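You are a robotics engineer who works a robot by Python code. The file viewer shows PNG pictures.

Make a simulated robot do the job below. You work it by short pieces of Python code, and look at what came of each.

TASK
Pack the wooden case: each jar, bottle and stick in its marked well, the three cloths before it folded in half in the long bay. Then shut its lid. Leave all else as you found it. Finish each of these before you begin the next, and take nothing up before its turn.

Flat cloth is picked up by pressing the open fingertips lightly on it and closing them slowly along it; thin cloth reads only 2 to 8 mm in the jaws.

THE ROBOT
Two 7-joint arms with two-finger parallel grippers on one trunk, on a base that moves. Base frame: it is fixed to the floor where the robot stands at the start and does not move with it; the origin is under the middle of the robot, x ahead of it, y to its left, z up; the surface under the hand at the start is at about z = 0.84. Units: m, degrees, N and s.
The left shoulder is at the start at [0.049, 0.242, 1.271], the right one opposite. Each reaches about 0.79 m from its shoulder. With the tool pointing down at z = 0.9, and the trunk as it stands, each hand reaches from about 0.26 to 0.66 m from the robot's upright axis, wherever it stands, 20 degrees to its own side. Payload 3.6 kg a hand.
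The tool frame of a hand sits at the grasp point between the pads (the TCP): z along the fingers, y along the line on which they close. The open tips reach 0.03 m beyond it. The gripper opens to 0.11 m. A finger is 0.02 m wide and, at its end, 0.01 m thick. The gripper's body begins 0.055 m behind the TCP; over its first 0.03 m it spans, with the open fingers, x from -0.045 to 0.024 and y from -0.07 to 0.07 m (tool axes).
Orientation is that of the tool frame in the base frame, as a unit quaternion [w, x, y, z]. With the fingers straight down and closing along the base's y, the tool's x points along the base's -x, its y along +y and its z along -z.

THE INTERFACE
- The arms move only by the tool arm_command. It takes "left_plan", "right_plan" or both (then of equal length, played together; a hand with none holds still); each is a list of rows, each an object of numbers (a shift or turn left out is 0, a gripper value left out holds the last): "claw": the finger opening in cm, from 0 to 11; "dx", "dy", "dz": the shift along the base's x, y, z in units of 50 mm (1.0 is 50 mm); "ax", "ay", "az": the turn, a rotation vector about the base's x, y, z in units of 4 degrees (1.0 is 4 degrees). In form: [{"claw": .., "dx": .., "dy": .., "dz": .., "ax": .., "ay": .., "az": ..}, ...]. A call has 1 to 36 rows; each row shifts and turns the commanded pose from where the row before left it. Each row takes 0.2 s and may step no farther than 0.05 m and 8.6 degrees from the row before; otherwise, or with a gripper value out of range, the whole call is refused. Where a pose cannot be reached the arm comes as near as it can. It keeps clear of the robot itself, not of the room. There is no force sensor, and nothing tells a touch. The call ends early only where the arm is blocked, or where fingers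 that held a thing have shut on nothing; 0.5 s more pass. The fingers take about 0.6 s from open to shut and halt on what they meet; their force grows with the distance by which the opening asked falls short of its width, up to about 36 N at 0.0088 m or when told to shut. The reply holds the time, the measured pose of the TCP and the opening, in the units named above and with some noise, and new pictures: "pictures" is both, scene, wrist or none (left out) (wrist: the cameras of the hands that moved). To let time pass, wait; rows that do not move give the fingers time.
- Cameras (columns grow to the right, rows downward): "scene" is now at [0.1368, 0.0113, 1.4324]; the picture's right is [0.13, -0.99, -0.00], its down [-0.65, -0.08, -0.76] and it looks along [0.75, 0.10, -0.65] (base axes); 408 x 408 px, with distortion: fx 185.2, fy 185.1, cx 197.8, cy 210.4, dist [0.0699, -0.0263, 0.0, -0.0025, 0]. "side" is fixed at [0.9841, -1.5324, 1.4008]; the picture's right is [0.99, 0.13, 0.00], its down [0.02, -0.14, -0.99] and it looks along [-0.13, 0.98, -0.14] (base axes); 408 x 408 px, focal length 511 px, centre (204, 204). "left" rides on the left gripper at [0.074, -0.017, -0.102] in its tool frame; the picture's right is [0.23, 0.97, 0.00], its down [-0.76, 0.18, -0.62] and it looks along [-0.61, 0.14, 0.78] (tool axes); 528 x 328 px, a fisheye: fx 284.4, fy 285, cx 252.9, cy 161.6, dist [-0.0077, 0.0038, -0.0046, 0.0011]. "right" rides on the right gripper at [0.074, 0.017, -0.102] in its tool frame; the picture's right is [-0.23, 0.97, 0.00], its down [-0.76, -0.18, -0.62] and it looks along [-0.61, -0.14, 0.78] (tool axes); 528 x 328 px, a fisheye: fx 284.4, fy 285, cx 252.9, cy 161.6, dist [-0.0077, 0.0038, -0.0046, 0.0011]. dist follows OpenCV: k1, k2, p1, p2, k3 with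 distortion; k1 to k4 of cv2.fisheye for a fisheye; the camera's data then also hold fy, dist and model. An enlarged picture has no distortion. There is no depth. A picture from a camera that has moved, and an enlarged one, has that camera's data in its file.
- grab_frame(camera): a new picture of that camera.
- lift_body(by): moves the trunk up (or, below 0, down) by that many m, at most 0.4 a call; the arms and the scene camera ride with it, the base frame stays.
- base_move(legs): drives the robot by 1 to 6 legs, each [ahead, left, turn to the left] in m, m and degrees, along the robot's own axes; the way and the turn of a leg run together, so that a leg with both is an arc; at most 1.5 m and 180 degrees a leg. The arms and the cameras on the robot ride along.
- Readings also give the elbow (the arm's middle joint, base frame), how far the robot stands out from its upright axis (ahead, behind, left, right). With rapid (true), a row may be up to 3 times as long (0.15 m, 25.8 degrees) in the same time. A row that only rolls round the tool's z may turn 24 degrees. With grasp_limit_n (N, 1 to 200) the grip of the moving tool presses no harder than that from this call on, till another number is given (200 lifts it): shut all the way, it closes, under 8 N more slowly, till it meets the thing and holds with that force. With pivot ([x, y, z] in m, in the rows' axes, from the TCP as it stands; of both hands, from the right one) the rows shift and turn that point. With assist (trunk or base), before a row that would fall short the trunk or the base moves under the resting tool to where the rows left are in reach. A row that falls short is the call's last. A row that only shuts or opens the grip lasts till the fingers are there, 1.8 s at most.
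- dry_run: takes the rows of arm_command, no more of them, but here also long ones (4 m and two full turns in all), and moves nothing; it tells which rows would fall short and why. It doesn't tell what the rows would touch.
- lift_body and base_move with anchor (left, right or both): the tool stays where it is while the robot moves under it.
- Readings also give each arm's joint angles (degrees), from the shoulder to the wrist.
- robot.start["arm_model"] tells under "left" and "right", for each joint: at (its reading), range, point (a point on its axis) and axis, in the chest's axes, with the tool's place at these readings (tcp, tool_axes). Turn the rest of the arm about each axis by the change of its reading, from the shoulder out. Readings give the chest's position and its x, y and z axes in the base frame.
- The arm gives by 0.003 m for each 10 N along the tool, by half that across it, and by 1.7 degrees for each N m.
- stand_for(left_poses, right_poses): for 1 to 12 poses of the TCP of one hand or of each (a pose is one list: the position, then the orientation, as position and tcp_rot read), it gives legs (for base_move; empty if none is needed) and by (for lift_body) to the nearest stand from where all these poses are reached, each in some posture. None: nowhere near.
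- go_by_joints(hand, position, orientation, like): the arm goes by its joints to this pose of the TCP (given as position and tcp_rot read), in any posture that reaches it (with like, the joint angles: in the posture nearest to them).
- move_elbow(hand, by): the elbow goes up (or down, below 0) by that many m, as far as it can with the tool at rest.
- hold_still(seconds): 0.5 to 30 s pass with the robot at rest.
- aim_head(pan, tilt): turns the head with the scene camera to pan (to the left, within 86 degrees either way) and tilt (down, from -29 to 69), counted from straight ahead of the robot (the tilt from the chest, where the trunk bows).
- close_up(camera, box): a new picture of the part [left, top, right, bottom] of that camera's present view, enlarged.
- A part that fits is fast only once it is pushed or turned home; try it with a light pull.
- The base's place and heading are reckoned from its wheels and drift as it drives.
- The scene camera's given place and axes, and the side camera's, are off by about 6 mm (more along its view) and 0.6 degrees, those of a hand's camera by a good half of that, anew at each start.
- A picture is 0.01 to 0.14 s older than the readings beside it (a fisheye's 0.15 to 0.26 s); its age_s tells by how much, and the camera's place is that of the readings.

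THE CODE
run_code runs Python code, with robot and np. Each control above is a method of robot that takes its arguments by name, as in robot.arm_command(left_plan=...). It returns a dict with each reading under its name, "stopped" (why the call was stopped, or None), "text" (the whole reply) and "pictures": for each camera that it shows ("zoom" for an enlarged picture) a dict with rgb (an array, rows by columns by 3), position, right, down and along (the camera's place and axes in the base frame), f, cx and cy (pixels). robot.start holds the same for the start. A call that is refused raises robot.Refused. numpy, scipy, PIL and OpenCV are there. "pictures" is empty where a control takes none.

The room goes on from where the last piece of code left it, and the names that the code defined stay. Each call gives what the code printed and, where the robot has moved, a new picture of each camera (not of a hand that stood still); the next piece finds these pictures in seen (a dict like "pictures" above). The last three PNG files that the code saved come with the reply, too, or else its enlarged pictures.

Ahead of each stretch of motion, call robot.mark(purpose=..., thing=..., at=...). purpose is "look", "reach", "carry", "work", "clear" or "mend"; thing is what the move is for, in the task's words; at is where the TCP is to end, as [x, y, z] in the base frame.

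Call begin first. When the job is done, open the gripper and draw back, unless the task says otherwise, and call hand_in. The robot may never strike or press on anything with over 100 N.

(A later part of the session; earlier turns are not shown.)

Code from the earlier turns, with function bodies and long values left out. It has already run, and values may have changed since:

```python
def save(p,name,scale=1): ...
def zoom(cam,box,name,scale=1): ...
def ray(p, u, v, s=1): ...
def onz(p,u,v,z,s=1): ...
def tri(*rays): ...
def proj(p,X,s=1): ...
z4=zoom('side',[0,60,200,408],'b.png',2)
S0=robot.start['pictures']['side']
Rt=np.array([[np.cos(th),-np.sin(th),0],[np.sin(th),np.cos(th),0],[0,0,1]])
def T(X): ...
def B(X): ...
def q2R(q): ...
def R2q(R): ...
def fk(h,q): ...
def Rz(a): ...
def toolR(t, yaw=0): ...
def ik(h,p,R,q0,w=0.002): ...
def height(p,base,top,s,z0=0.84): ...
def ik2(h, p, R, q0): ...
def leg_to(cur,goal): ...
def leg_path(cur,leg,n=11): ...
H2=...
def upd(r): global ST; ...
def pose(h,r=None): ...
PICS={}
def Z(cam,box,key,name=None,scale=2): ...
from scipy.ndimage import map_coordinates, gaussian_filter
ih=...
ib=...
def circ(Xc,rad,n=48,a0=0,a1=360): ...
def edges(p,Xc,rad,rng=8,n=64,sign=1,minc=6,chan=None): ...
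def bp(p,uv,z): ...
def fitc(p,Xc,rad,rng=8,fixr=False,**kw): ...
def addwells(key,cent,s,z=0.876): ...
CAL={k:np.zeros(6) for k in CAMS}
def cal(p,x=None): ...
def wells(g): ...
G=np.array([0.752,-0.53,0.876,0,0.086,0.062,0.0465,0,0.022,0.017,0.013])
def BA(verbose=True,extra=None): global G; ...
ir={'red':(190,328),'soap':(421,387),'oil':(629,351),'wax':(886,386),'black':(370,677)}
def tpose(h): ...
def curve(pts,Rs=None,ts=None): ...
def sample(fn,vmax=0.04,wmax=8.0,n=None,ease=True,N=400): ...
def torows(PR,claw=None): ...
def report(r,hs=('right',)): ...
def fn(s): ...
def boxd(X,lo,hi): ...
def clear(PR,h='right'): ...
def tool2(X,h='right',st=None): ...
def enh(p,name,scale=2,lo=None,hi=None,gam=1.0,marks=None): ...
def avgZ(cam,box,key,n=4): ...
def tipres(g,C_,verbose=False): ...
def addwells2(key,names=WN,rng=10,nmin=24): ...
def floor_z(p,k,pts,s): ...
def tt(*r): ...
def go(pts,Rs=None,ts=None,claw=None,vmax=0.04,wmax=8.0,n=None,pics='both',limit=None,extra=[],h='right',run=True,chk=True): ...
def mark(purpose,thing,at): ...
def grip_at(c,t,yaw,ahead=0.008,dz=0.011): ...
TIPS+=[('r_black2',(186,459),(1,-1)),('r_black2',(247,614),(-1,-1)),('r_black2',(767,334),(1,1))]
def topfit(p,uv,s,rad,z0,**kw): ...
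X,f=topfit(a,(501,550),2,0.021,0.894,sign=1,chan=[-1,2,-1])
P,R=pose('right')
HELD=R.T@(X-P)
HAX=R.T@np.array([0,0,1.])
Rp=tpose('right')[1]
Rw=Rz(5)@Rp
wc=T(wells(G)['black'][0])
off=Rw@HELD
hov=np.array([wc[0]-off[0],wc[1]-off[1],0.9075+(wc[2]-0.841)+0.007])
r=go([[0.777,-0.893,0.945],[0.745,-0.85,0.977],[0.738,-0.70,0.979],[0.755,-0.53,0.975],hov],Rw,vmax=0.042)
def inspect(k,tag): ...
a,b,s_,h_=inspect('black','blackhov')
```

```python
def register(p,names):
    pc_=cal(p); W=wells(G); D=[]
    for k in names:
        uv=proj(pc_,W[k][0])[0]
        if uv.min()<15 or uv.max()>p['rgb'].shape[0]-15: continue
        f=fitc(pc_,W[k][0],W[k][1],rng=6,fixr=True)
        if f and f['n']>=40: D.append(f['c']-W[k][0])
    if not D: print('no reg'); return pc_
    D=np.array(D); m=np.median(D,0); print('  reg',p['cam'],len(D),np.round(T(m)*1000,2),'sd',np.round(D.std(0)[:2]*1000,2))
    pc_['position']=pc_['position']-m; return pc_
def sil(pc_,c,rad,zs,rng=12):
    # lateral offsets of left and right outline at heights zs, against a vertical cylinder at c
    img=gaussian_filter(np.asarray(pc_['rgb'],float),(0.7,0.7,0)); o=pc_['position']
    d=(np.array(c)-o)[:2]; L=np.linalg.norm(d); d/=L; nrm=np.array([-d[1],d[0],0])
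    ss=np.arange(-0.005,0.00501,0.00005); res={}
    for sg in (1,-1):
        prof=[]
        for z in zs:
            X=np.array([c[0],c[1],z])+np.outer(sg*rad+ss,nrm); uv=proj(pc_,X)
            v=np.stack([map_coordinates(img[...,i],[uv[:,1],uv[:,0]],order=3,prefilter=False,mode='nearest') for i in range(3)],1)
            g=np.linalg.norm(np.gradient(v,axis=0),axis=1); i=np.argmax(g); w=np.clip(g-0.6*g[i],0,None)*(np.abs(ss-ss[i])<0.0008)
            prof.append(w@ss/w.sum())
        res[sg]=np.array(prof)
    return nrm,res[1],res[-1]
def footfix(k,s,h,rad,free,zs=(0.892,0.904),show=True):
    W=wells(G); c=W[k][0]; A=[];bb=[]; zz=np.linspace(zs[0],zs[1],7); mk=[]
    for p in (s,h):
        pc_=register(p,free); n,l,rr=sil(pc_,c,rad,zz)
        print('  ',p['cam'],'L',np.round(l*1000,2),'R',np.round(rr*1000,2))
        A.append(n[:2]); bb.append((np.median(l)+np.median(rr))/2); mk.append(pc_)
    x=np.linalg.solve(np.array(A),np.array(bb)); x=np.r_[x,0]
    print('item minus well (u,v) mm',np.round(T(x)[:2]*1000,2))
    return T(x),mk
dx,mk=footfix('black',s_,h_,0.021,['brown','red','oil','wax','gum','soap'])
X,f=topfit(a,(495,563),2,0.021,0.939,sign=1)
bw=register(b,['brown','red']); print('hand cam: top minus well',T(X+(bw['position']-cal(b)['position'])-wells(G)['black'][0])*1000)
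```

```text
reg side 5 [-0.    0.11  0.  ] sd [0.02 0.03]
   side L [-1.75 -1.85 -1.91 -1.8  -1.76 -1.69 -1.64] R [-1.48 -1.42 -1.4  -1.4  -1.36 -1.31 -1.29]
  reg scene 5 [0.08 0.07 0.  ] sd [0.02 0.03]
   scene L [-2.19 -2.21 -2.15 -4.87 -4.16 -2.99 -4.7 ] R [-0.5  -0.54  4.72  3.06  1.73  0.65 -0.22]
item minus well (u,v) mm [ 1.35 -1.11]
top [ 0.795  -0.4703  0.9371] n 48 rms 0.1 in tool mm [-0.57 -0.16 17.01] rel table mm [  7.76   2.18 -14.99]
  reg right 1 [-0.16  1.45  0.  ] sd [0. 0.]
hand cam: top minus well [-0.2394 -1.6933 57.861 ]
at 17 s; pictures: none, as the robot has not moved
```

```python
def rel(steps,h='right',claw=None,pics='both',limit=None):
    rows=[]
    for i,s in enumerate(steps):
        d=B(s[:3])/0.05; row=dict(dx=float(d[0]),dy=float(d[1]),dz=float(d[2]))
        if len(s)>3 and s[3] is not None: row['claw']=float(s[3])
        rows.append(row)
    kw={h+'_plan':rows}
    if limit: kw['grasp_limit_n']=limit
    r=robot.arm_command(pictures=pics,**kw); report(r,(h,)); return r
r=rel([(-0.0012,0.0013,-0.002),(0,0,-0.003),(0,0,-0.004)])
a,b,s_,h_=inspect('black','blackin')
dx,mk=footfix('black',s_,h_,0.0208,['brown','red','oil','wax','gum','soap'],zs=(0.884,0.894))
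X,f=topfit(a,(495,563),2,0.021,0.93,sign=1)
```

```text
stopped: None t 17.9
right [ 0.7873 -0.4711  0.9439] tilt 30.32 ydir [ 0.258 -0.966  0.004] w 0.0412 [81.7, 24.8, -99.2, 63.0, -136.4, 60.3, 39.0] elbow [ 0.5232 -0.7101  1.201 ]
chest [ 0.1264 -0.4725  1.273 ]
  reg side 5 [-0.    0.11  0.  ] sd [0.02 0.03]
   side L [-0.93 -0.89 -0.86 -0.82 -0.79 -0.83 -1.  ] R [-0.99 -0.98 -0.97 -0.94 -0.94 -0.92 -0.93]
  reg scene 5 [0.23 0.18 0.  ] sd [0.02 0.04]
   scene L [ 0.56  0.27 -4.93 -4.5  -3.39 -4.43 -1.6 ] R [0.29 0.4  4.87 4.41 3.16 2.12 1.34]
item minus well (u,v) mm [ 0.78 -0.61]
top [ 0.795 -0.469  0.929] n 49 rms 0.08 in tool mm [-0.6  -0.1  16.88] rel table mm [  7.73   2.1  -14.87]
at 18 s; pictures: scene, right, side, a.png, b.png, c.png
```

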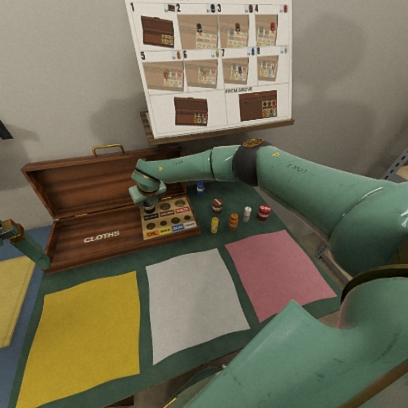

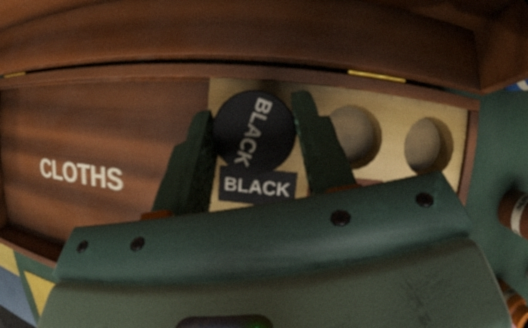

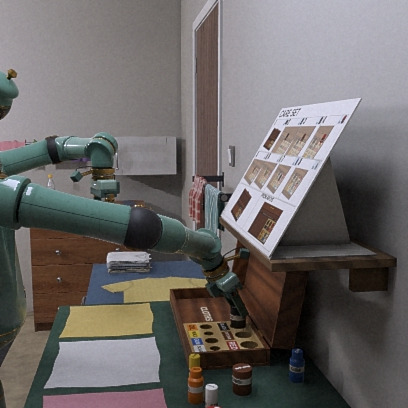

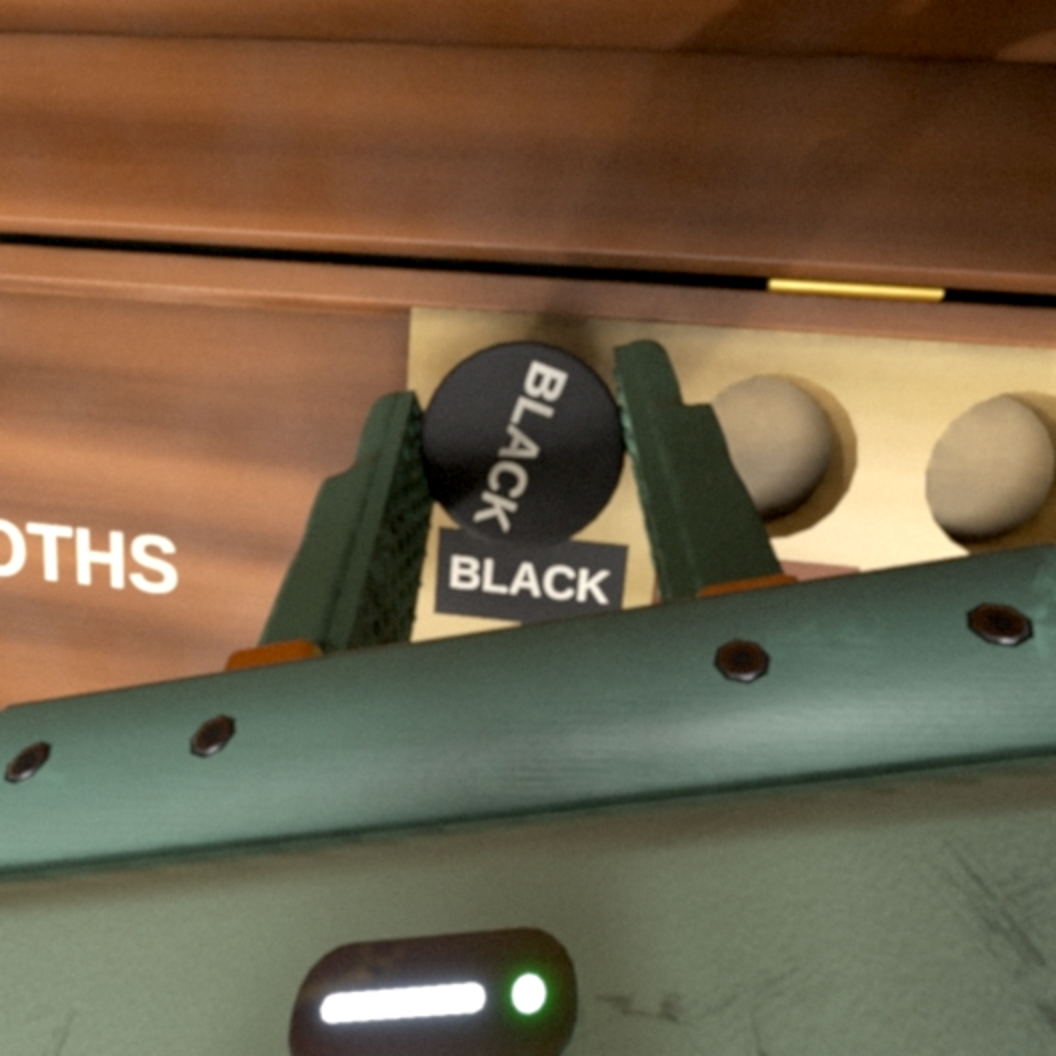

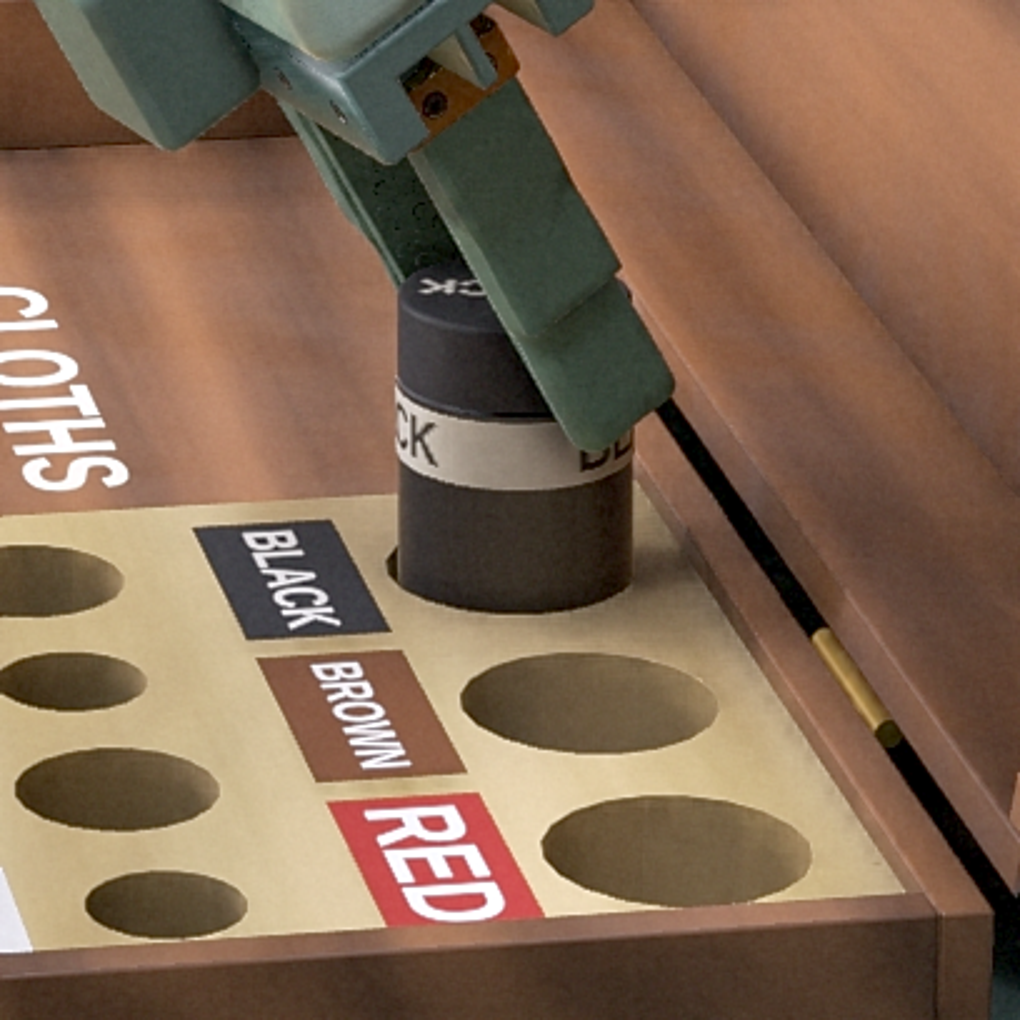

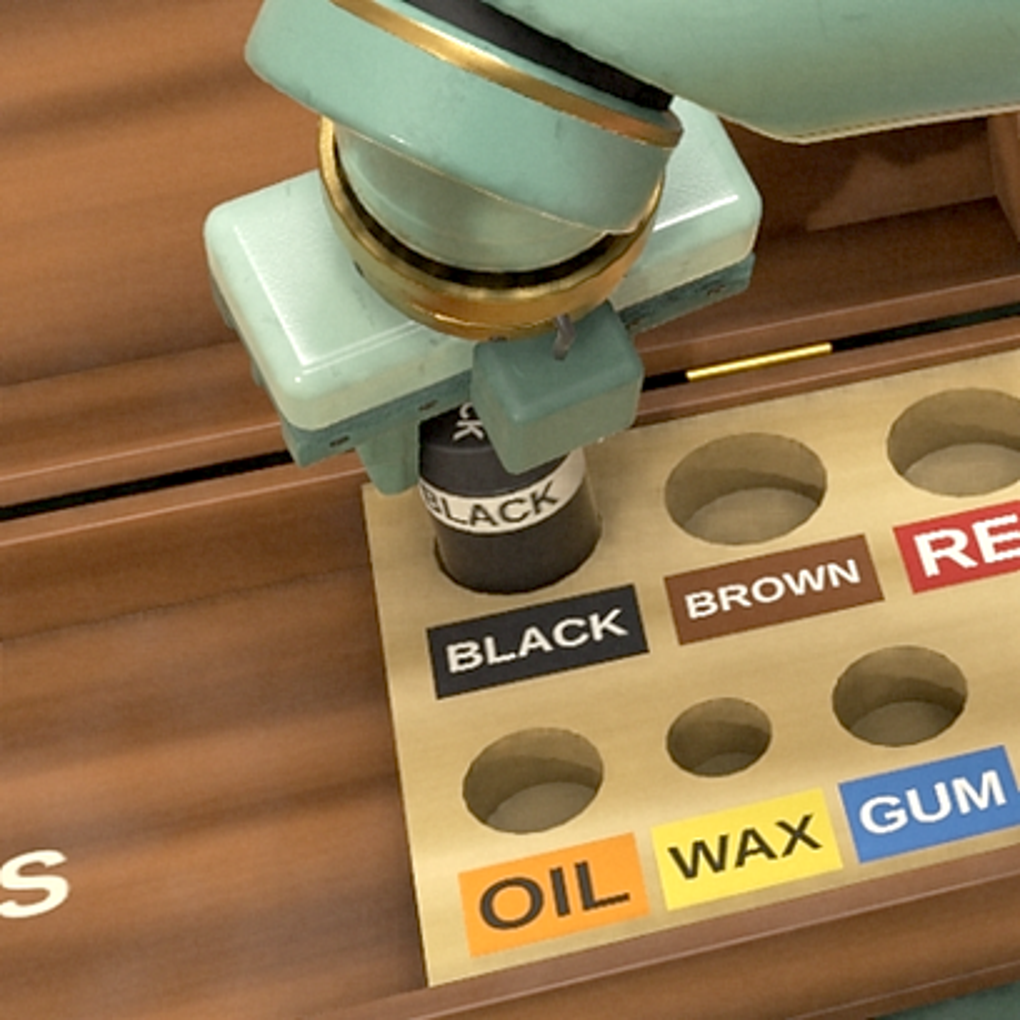

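```python
r=rel([(-0.0006,0,-0.006),(0,0,-0.007),(0,0,-0.004),(0,0,-0.002)])
a,b,s_,h_=inspect('black','blackdown')
X,f=topfit(a,(495,563),2,0.021,0.912,sign=1)
```

```text
stopped: None t 19.1
right [ 0.7861 -0.4711  0.9256] tilt 30.23 ydir [ 0.26  -0.966  0.002] w 0.0412 [79.5, 23.7, -98.9, 60.6, -136.8, 58.2, 39.4] elbow [ 0.5206 -0.7049  1.1899]
chest [ 0.1257 -0.4726  1.2731]
top [ 0.7941 -0.4691  0.9111] n 54 rms 0.14 in tool mm [-0.12  0.09 16.67] rel table mm [  8.04   2.04 -14.46]
at 19 s; pictures: scene, right, side, a.png, b.png, c.png
```

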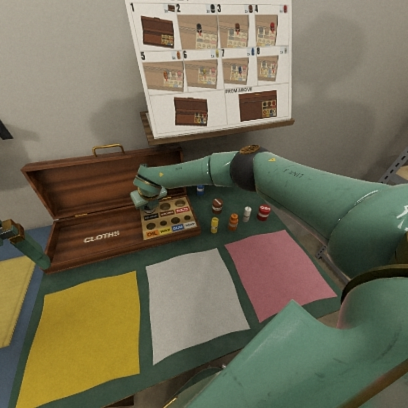

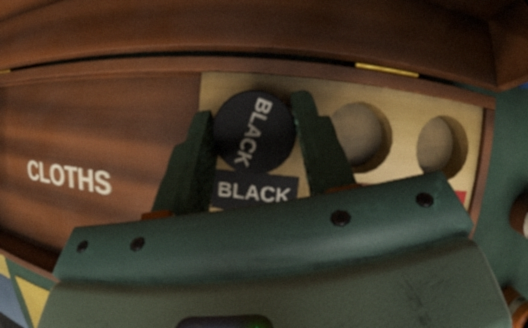

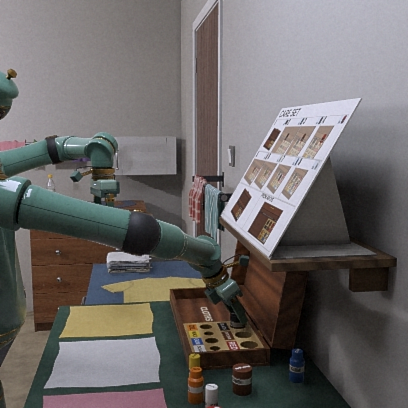

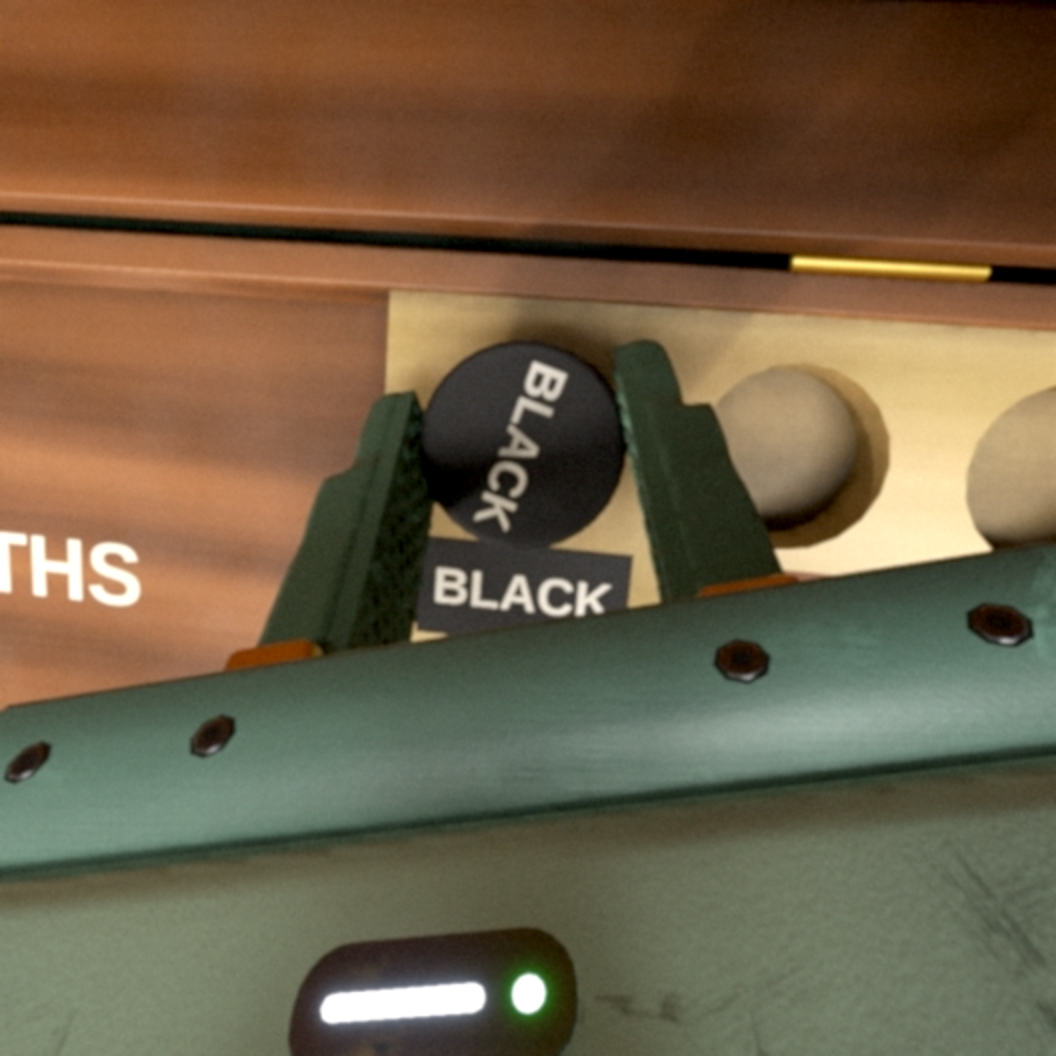

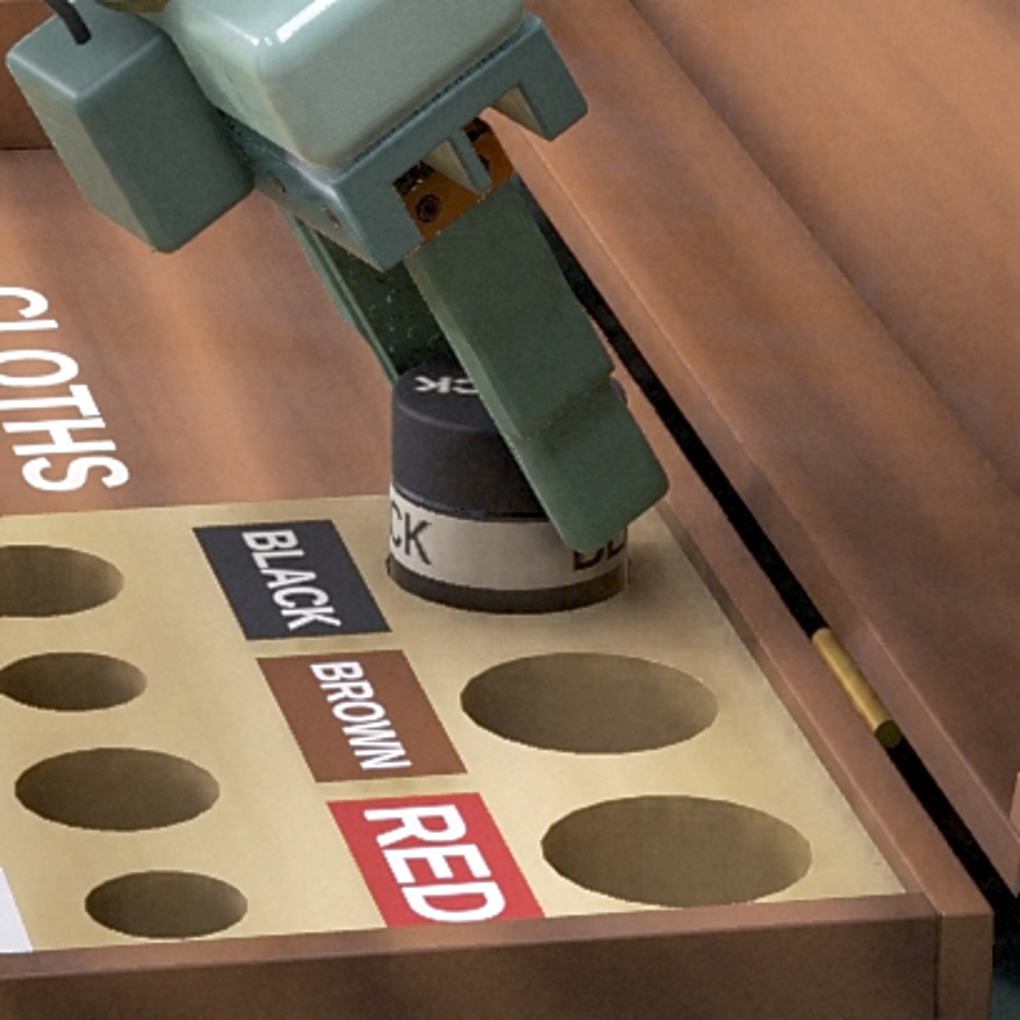

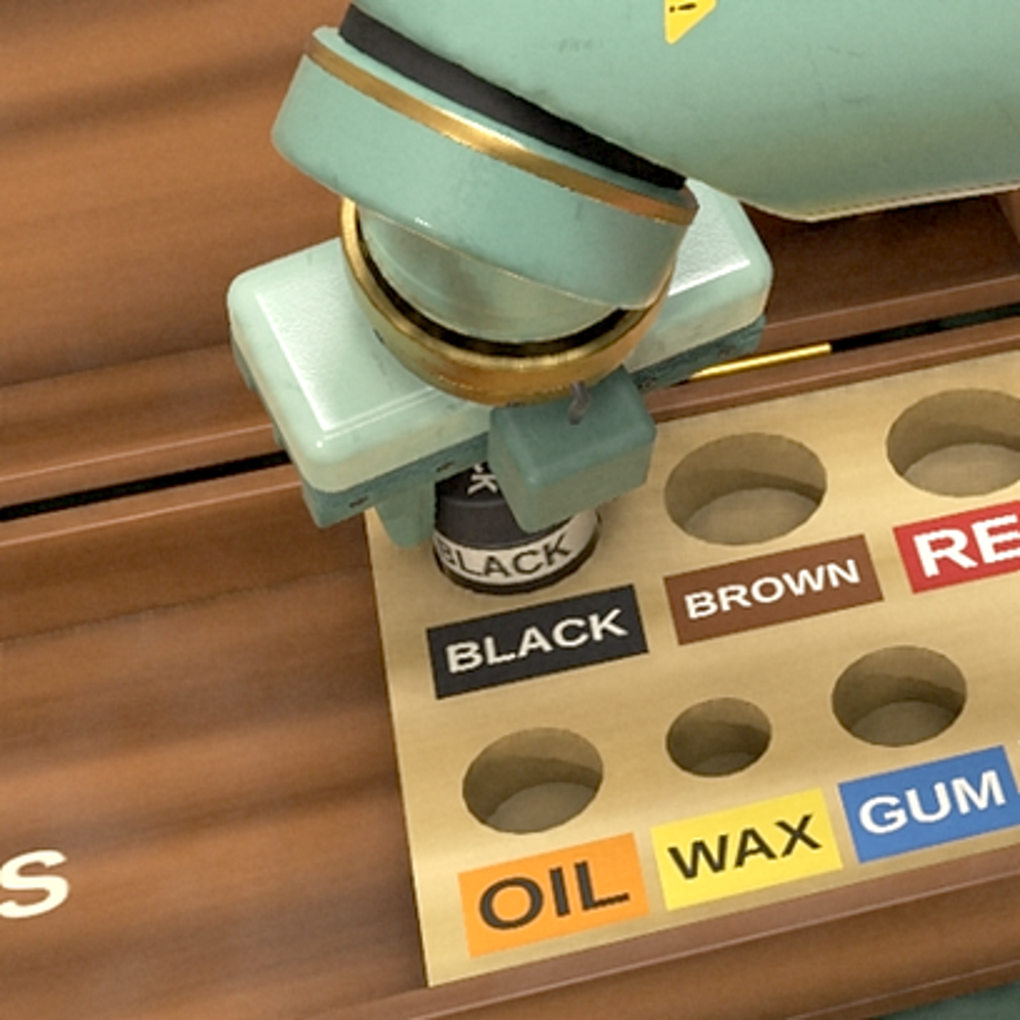

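```python
hb=cal(PICS['h_items1']); re=cal(PICS['r_items1'])
HT={'black':0.055,'brown':0.055,'red':0.055,'oil':0.070,'gum':0.070,'wax':0.066,'soap':0.066}
IT={}
for k in ih:
    IT[k]=T(onz(hb,*ih[k],0.841+HT[k]-0.001,2.5)); print(k,IT[k],T(onz(re,*ir[k],0.841+HT[k]-0.001,2)) if k in ir else '',height(hb,ib[k],ih[k],2.5,0.841))
mark('clear','black jar',tpose('right')[0]+[-0.015,0,0.035])
r=robot.arm_command(right_plan=[{'claw':5.2}],pictures='none'); report(r)
gp=grip_at([0.7422,-0.7398,0.896],30,15); pre=gp-toolR(30,15)[:,2]*0.045
p0=tpose('right')[0]
mark('reach','brown jar',gp)
r=go([p0+[-0.012,-0.002,0.03],[0.745,-0.56,0.972],[0.718,-0.69,0.968],pre],toolR(30,15),claw=lambda s:5.8 if s>0.3 else None)
a=avgZ('right',[160,0,380,220],'r_brown1',2); enh(a,'a.png',gam=0.7)
uv=proj(cal(a),B([0.7422,-0.7398,0.894]),2)[0]
X,f=topfit(a,uv,2,0.021,0.894,sign=-1,chan=[1,-0.5,-0.5])
```

```text
black [ 0.7906 -0.8907  0.895 ] [ 0.7877 -0.8871  0.895 ] (array([ 0.7921, -0.8942,  0.841 ]), np.float64(0.051548606253392304))
brown [ 0.741  -0.7385  0.895 ]  (array([ 0.7416, -0.7395,  0.841 ]), np.float64(0.05311368244628911))
red [ 0.649  -0.8993  0.895 ] [ 0.6471 -0.8957  0.895 ] (array([ 0.6483, -0.9009,  0.841 ]), np.float64(0.05341303327908098))
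oil [ 0.6368 -0.761   0.91  ] [ 0.636  -0.7581  0.91  ] (array([ 0.6362, -0.7614,  0.841 ]), np.float64(0.06921120994599184))
wax [ 0.6451 -0.6884  0.906 ] [ 0.6442 -0.6851  0.906 ] (array([ 0.6452, -0.6885,  0.841 ]), np.float64(0.06484478016076634))
gum [ 0.8742 -0.7094  0.91  ]  (array([ 0.877, -0.71 ,  0.841]), np.float64(0.06691903074153616))
soap [ 0.6568 -0.8284  0.906 ] [ 0.6556 -0.8251  0.906 ] (array([ 0.6585, -0.8301,  0.841 ]), np.float64(0.06282098120613255))
stopped: None t 20.2
right [ 0.7864 -0.4714  0.9243] tilt 30.23 ydir [ 0.26  -0.966  0.002] w 0.0522 [79.4, 23.8, -98.9, 60.7, -136.9, 58.1, 39.5] elbow [ 0.5205 -0.705   1.189 ]
chest [ 0.1263 -0.4725  1.2731]
rows 10 clear [0.024 0.012 0.029]
stopped: None t 22.7
right [ 0.7125 -0.748   0.9457] tilt 30.17 ydir [ 0.259 -0.966 -0.001] w 0.0582 [80.0, 72.3, -101.7, 97.6, -133.6, 47.6, 31.8] elbow [ 0.4166 -0.9366  1.235 ]
chest [ 0.1263 -0.4725  1.2728]
top [ 0.742  -0.7384  0.8918] n 63 rms 0.08 in tool mm [-0.34 -1.59 62.18] rel table mm [ 29.48   9.58 -53.93]
at 23 s; pictures: scene, right, side, a.png
```

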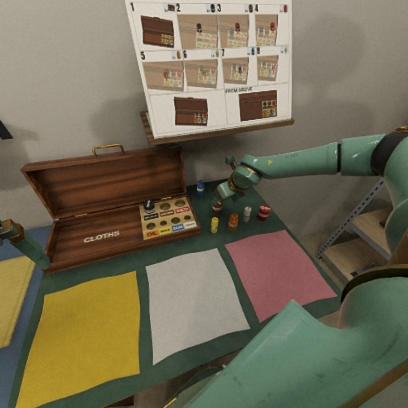

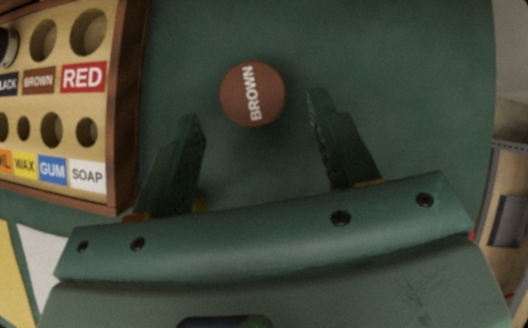

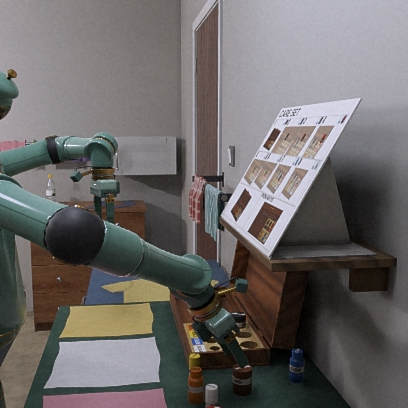

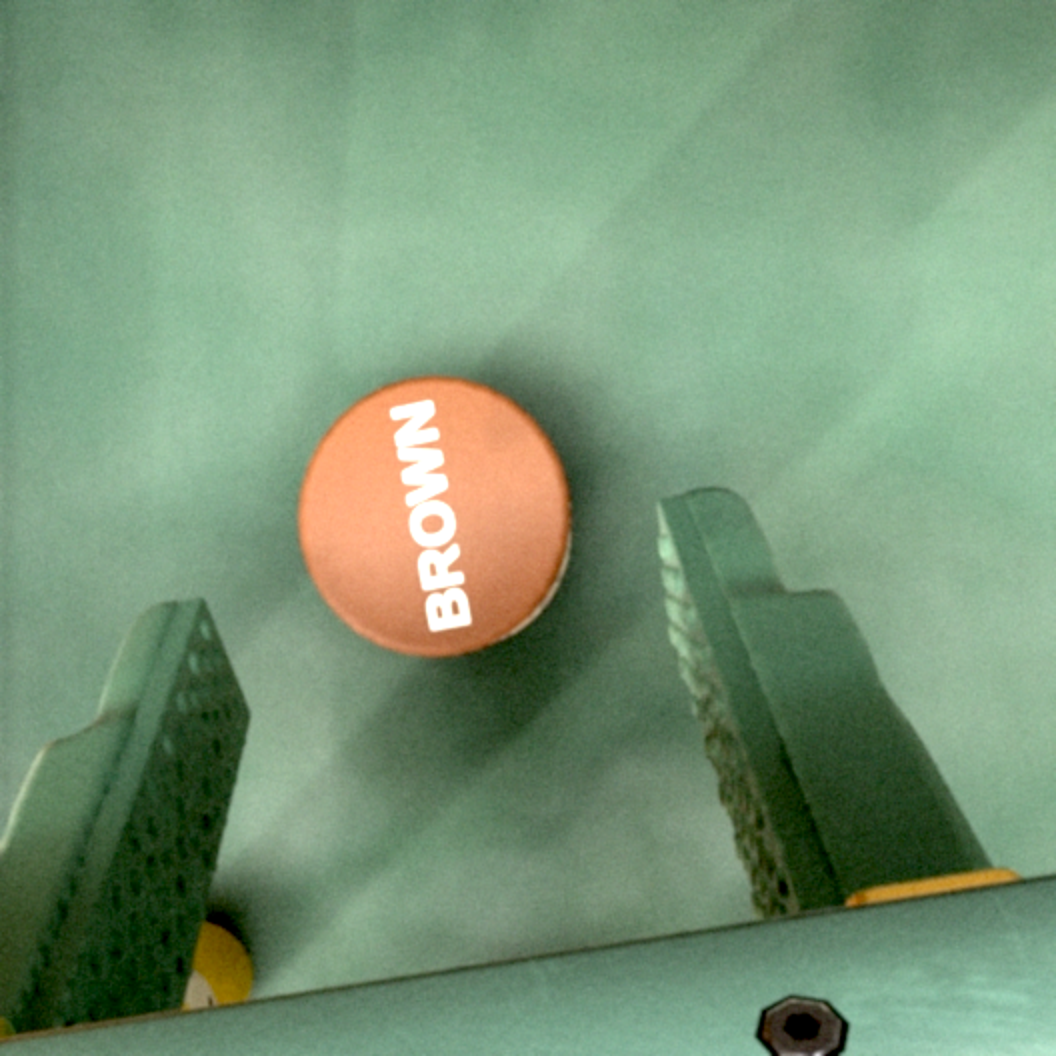

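```python
def pick(name,Xt,Rg,ztcp,ahead,claw,rad,chan,sign,limit=16):
    hd=Rg[:,2].copy(); hd[2]=0; hd/=np.linalg.norm(hd)
    gp=np.array([Xt[0],Xt[1],ztcp])-hd*ahead+Rg[:,1]*0.0002
    mark('reach',name,gp)
    r=go([gp],Rg,claw=claw,vmax=0.025,pics='none')
    if r is None or r['stopped']: return None
    a=avgZ('right',[170,40,350,220],'r_pre',2)
    uv=proj(cal(a),B(Xt),2)[0]
    X,f=topfit(a,uv,2,rad,Xt[2],sign=sign,chan=chan)
    P,R=pose('right'); t=R.T@(X-P)
    if abs(t[1]+0.0002)>0.0013:
        print('off centre, not closed'); enh(a,'a.png',gam=0.7); return None
    r=robot.arm_command(right_plan=[{'claw':0}],grasp_limit_n=limit,pictures='none'); report(r)
    a=avgZ('right',[170,40,350,220],'r_held',2); enh(a,'a.png',gam=0.7)
    X,f=topfit(a,proj(cal(a),X,2)[0],2,rad,X[2],sign=sign,chan=chan)
    P,R=pose('right')
    return dict(held=R.T@(X-P),z=P[2],R=Rt.T@R,name=name)
HD=pick('brown jar',T(X),toolR(30,15),0.907,0.008,5.4,0.021,[1,-0.5,-0.5],-1)
```

```text
rows 4 clear [0.05  0.065 9.   ]
stopped: None t 23.9
right [ 0.7346 -0.7408  0.9074] tilt 29.74 ydir [ 0.259 -0.966 -0.005] w 0.0543 [77.6, 65.3, -104.2, 87.3, -129.8, 41.0, 32.4] elbow [ 0.4407 -0.9115  1.2189]
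chest [ 0.1261 -0.4726  1.273 ]
top [ 0.7425 -0.7382  0.8908] n 64 rms 0.08 in tool mm [-1.02 -0.32 18.53] rel table mm [  7.92   2.54 -16.59]
stopped: None t 25.2
right [ 0.7344 -0.7407  0.9073] tilt 29.96 ydir [ 0.257 -0.966 -0.004] w 0.0414 [77.4, 65.4, -104.0, 87.5, -130.4, 40.8, 33.0] elbow [ 0.4397 -0.9114  1.219 ]
chest [ 0.1261 -0.4725  1.273 ]
top [ 0.741  -0.7385  0.8922] n 59 rms 0.1 in tool mm [-1.54 -0.37 16.57] rel table mm [  6.6    2.2  -15.12]
at 25 s; pictures: scene, right, side, a.png
```

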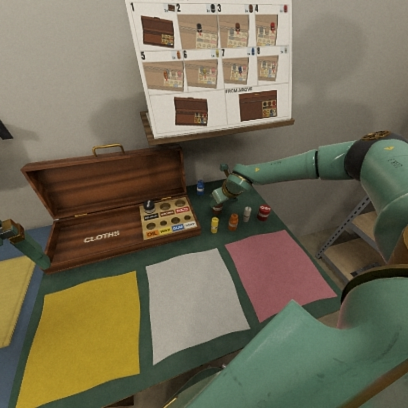

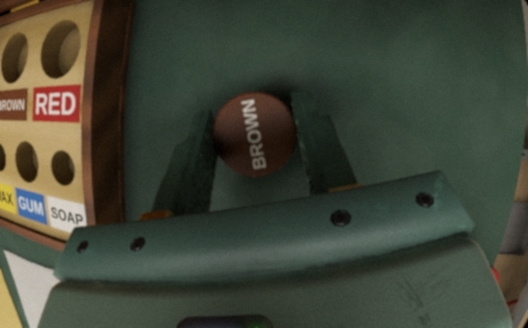

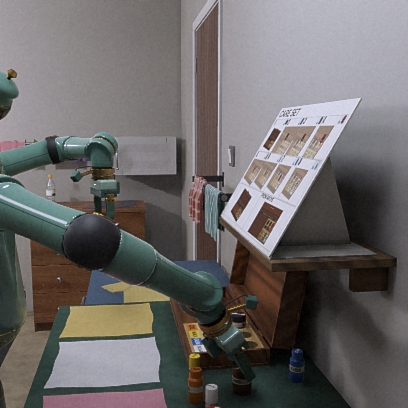

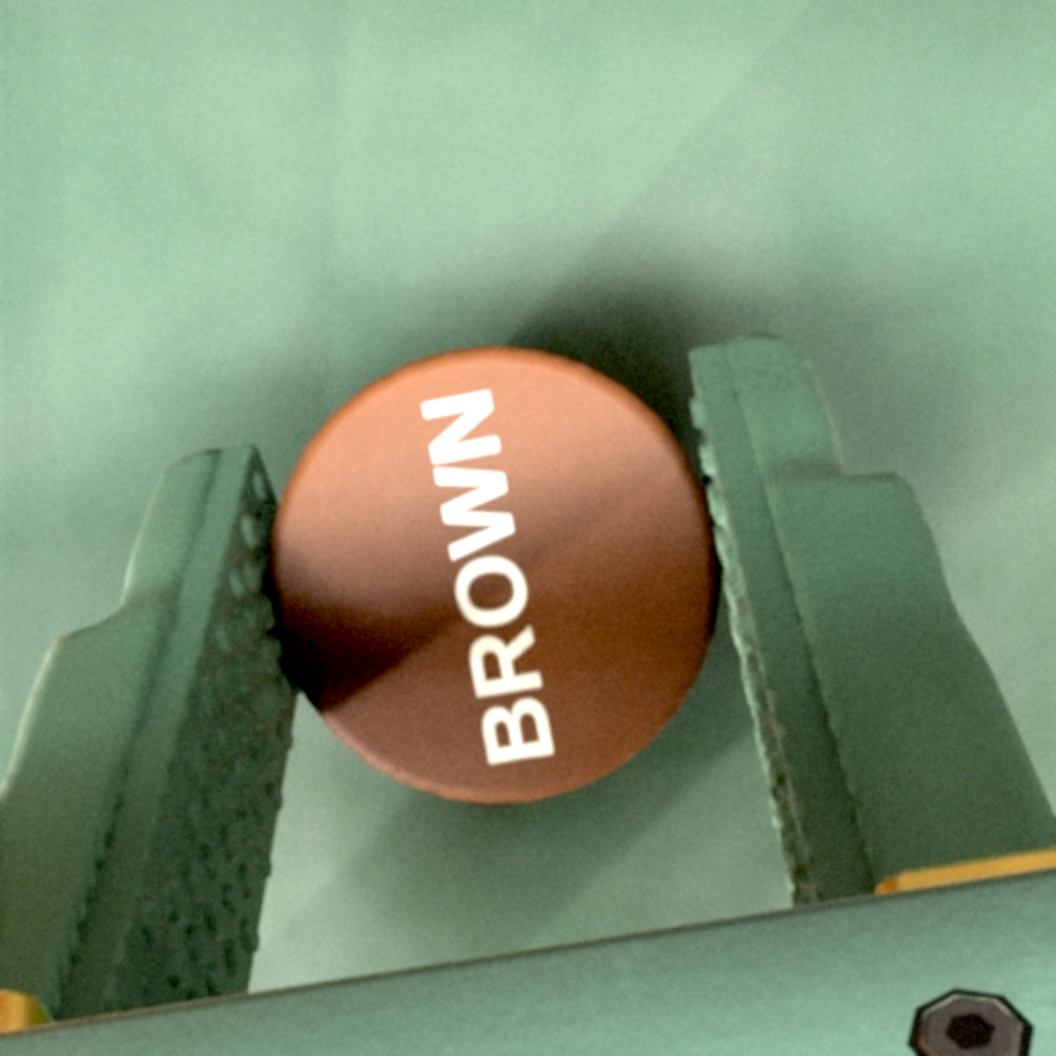

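```python
X,er=tri(ray(cal(H2),371,350,2.5),ray(cal(z4),516,369,2));print('shelf FL top',T(X),er)
X,er=tri(ray(cal(H2),735,309,2.5),ray(cal(z4),638,494,2));print('shelf FR bot',T(X),er)
def clear(PR,h='right'):
    sy=1 if h=='right' else -1
    m=[9,9,9]; lo=[0.731,-0.975,1.166]; hi=[0.98,-0.515,1.5]
    for p,R in PR:
        cam=p+R@np.array([0.083,0.019*sy,-0.114]); wr=p+R@np.array([0,0,-0.19])
        m[0]=min(m[0],boxd(cam,lo,hi)-0.025)
        m[1]=min(m[1],boxd(wr,lo,hi)-0.052)
        for X,rad in ((cam,0.025),(p+R@np.array([0.024,0.07,-0.07]),0),(p+R@np.array([0.024,-0.07,-0.07]),0),(p+R@np.array([0.01,0,0.03]),0)):
            if -0.66<X[1]<-0.12 and X[2]<1.12: m[2]=min(m[2],0.838+(X[2]-0.885)*0.19-X[0]-rad)
    return np.round(m,3)
BIAS=np.array([-0.0015,0.0011,0])
def hover(k,HD,dyaw=0,gap=0.005):
    Rw=Rz(dyaw)@HD['R']; wc=T(wells(G)[k][0]); off=Rw@HD['held']
    return np.array([wc[0]-off[0],wc[1]-off[1],HD['z']+(wc[2]-0.841)+gap])+BIAS,Rw
hov,Rw=hover('brown',HD,0); print(hov)
mark('carry','brown jar',hov-[0,0,0.025])
p0=tpose('right')[0]
r=go([p0+[0,0.003,0.035],[0.745,-0.675,0.965],[0.77,-0.57,0.962],hov],Rw,vmax=0.04)
if r:
    a,b,s_,h_=inspect('brown','brownhov')
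    dx,mk=footfix('brown',s_,h_,0.0208,['red','oil','wax','gum','soap'],zs=(0.888,0.896))
    w_=Z('side',[170,230,290,350],'s_wrist'); enh(w_,'a.png',2.5,gam=0.7)
```

```text
shelf FL top [ 0.7348 -0.5156  1.1843] [0.0004 0.0004]
shelf FR bot [ 0.7309 -0.9682  1.1722] [0.0001 0.0001]
[ 0.7868 -0.5327  0.9506]
rows 8 clear [0.036 0.01  0.037]
stopped: None t 27.2
right [ 0.7871 -0.5325  0.9503] tilt 29.85 ydir [ 0.259 -0.966 -0.004] w 0.0414 [83.5, 35.2, -100.7, 71.9, -134.1, 58.4, 37.8] elbow [ 0.5187 -0.7662  1.212 ]
chest [ 0.1272 -0.4723  1.2712]
  reg side 2 [-0.03  0.08  0.  ] sd [0.02 0.04]
   side L [0.74 0.69 0.73 0.69 0.68 0.58 1.11] R [0.62 0.66 0.65 0.66 0.65 0.64 0.6 ]
  reg scene 5 [0.05 0.25 0.  ] sd [0.02 0.03]
   scene L [-2.29 -2.15 -2.13 -0.38 -4.9  -4.7  -4.11] R [-0.24 -0.25 -0.36  4.77  4.3   2.82  1.74]
item minus well (u,v) mm [-0.75 -0.23]
at 27 s; pictures: scene, right, side, b.png, c.png, a.png
```

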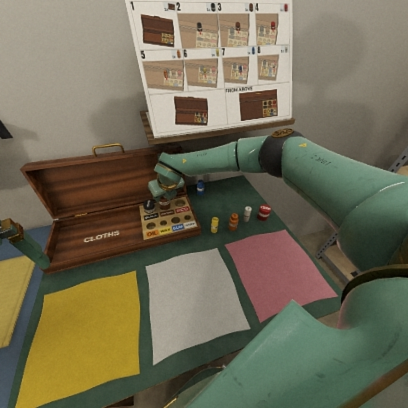

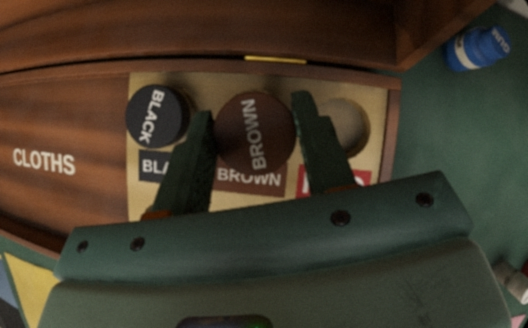

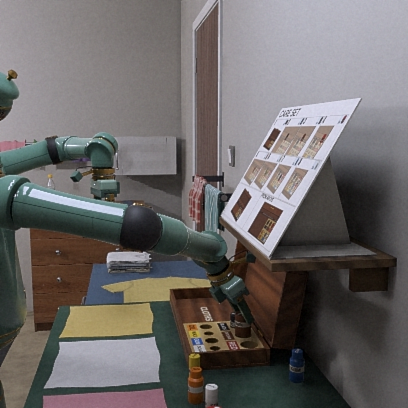

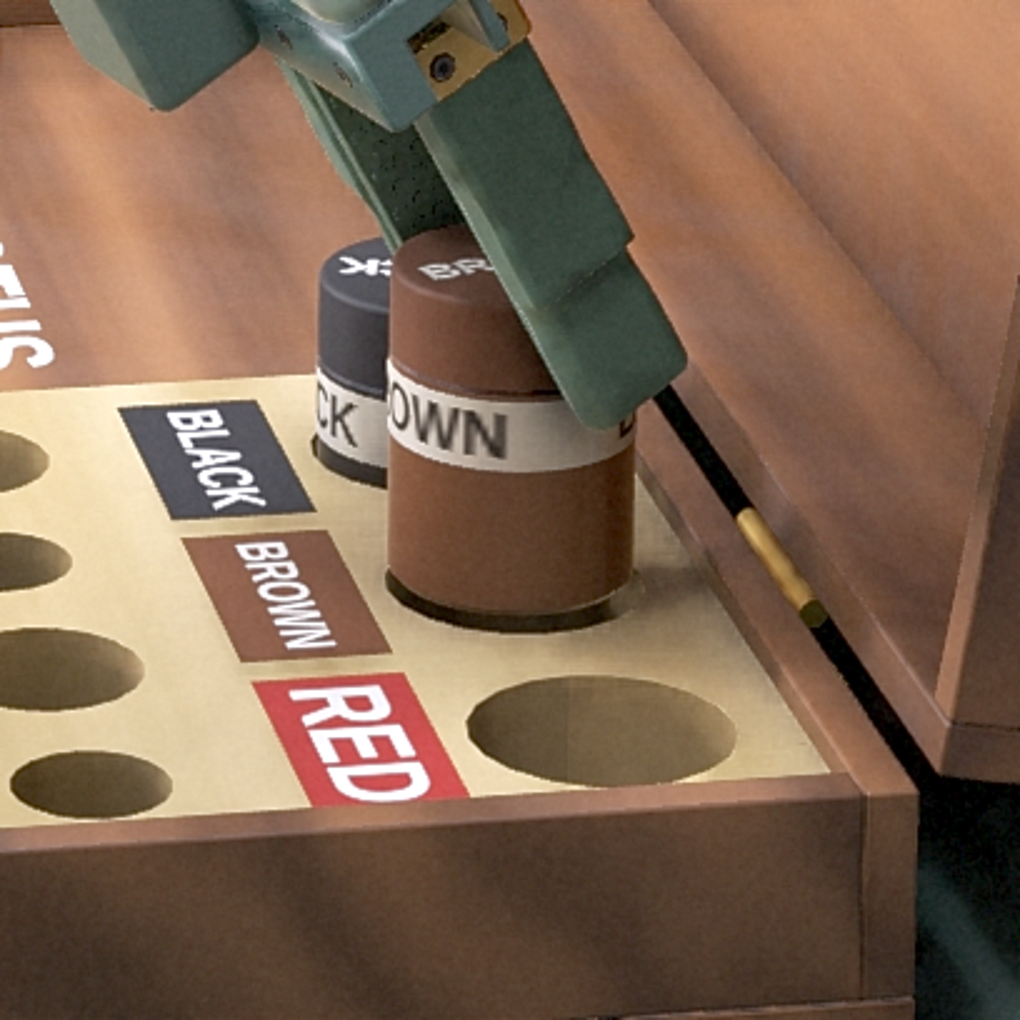

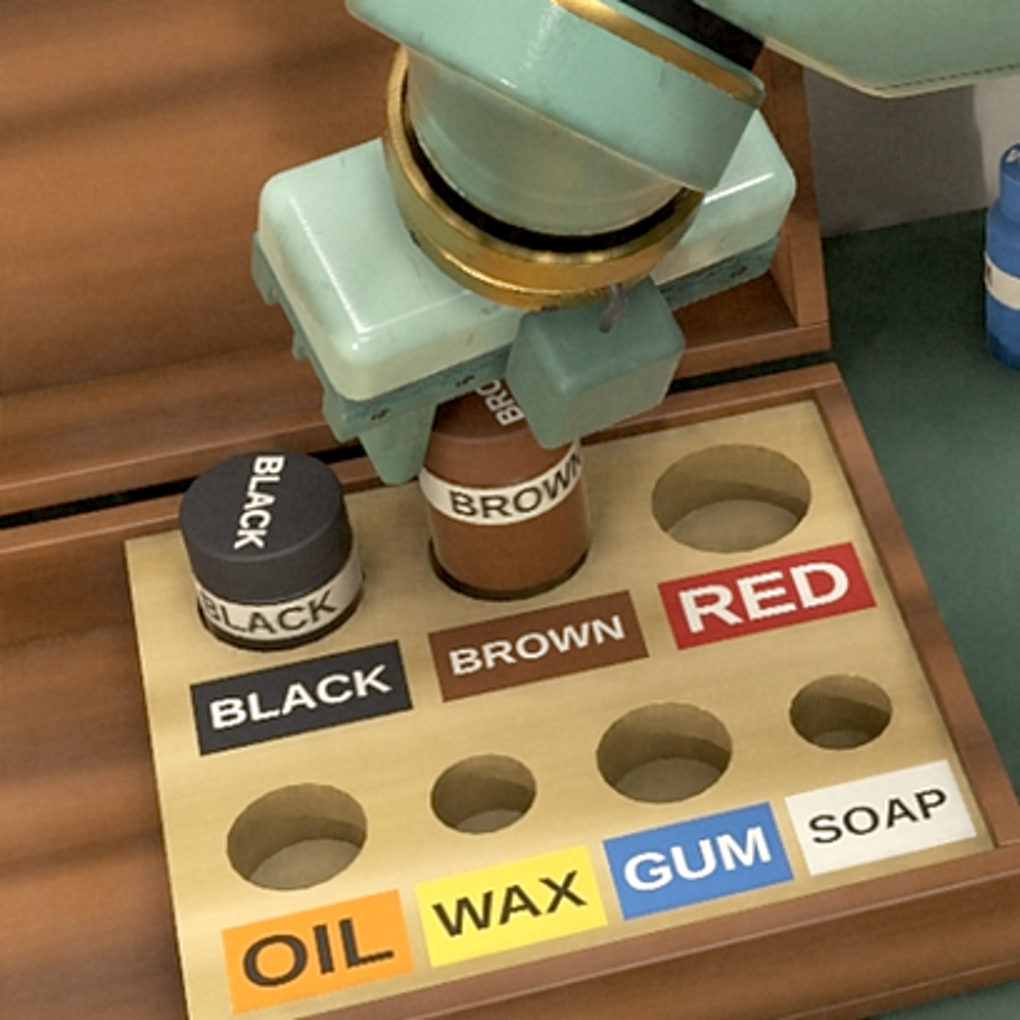

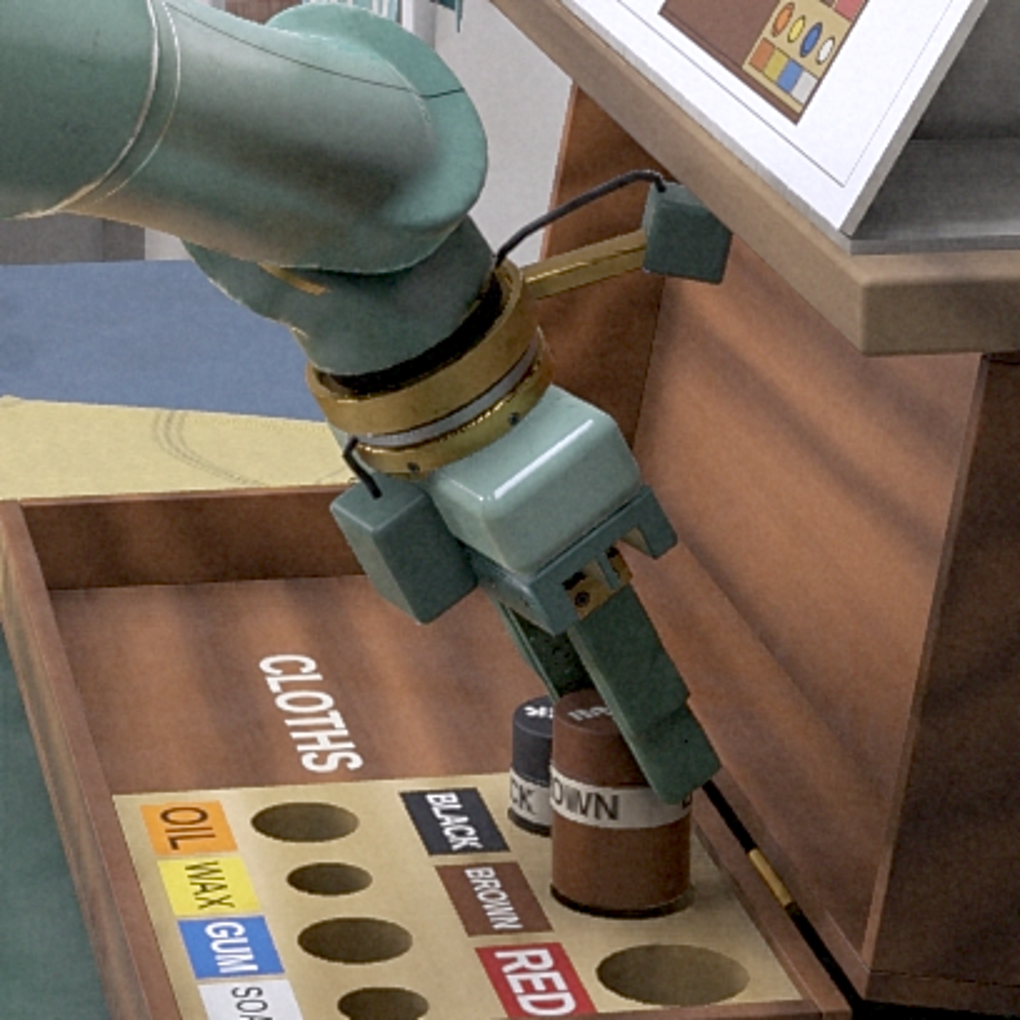

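```python
def lower(HD,du,dv,k,tag,rad,chan,sign):
    p0=tpose('right')[0]; D=p0[2]-(HD['z']+0.0180)
    r=rel([(du,dv,-0.002),(0,0,-0.004),(0,0,-0.006),(0,0,-(D-0.018)),(0,0,-0.004),(0,0,-0.002)],pics='none')
    a,b,s,h=inspect(k,tag)
    P,R=pose('right'); X=P+R@HD['held']
    X,f=topfit(a,proj(cal(a),X,2)[0],2,rad,X[2],sign=sign,chan=chan)
    slip=R.T@(X-P)-HD['held']; print('slip mm',np.round(slip*1000,1),'z over goal',round((P[2]-HD['z']-0.0185)*1000,1))
    return abs(slip[0])<0.0025 and abs(slip[2])<0.004 and P[2]-HD['z']-0.0185<0.002 and not r['stopped']
ok=lower(HD,0.0005,0.0002,'brown','browndown',0.021,[1,-1,0],-1); print(ok)
```

```text
stopped: None t 28.7
right [ 0.7878 -0.5322  0.9258] tilt 29.88 ydir [ 0.26  -0.966 -0.006] w 0.0414 [80.5, 33.7, -100.3, 68.5, -134.6, 55.5, 38.4] elbow [ 0.5171 -0.7584  1.1971]
chest [ 0.1268 -0.4726  1.2713]
top [ 0.7942 -0.5301  0.91  ] n 31 rms 0.11 in tool mm [-2.06 -0.31 16.99] rel table mm [  6.34   2.13 -15.75]
slip mm [-0.5  0.1  0.4] z over goal -0.0
True
at 29 s; pictures: scene, right, side, a.png, b.png, c.png
```

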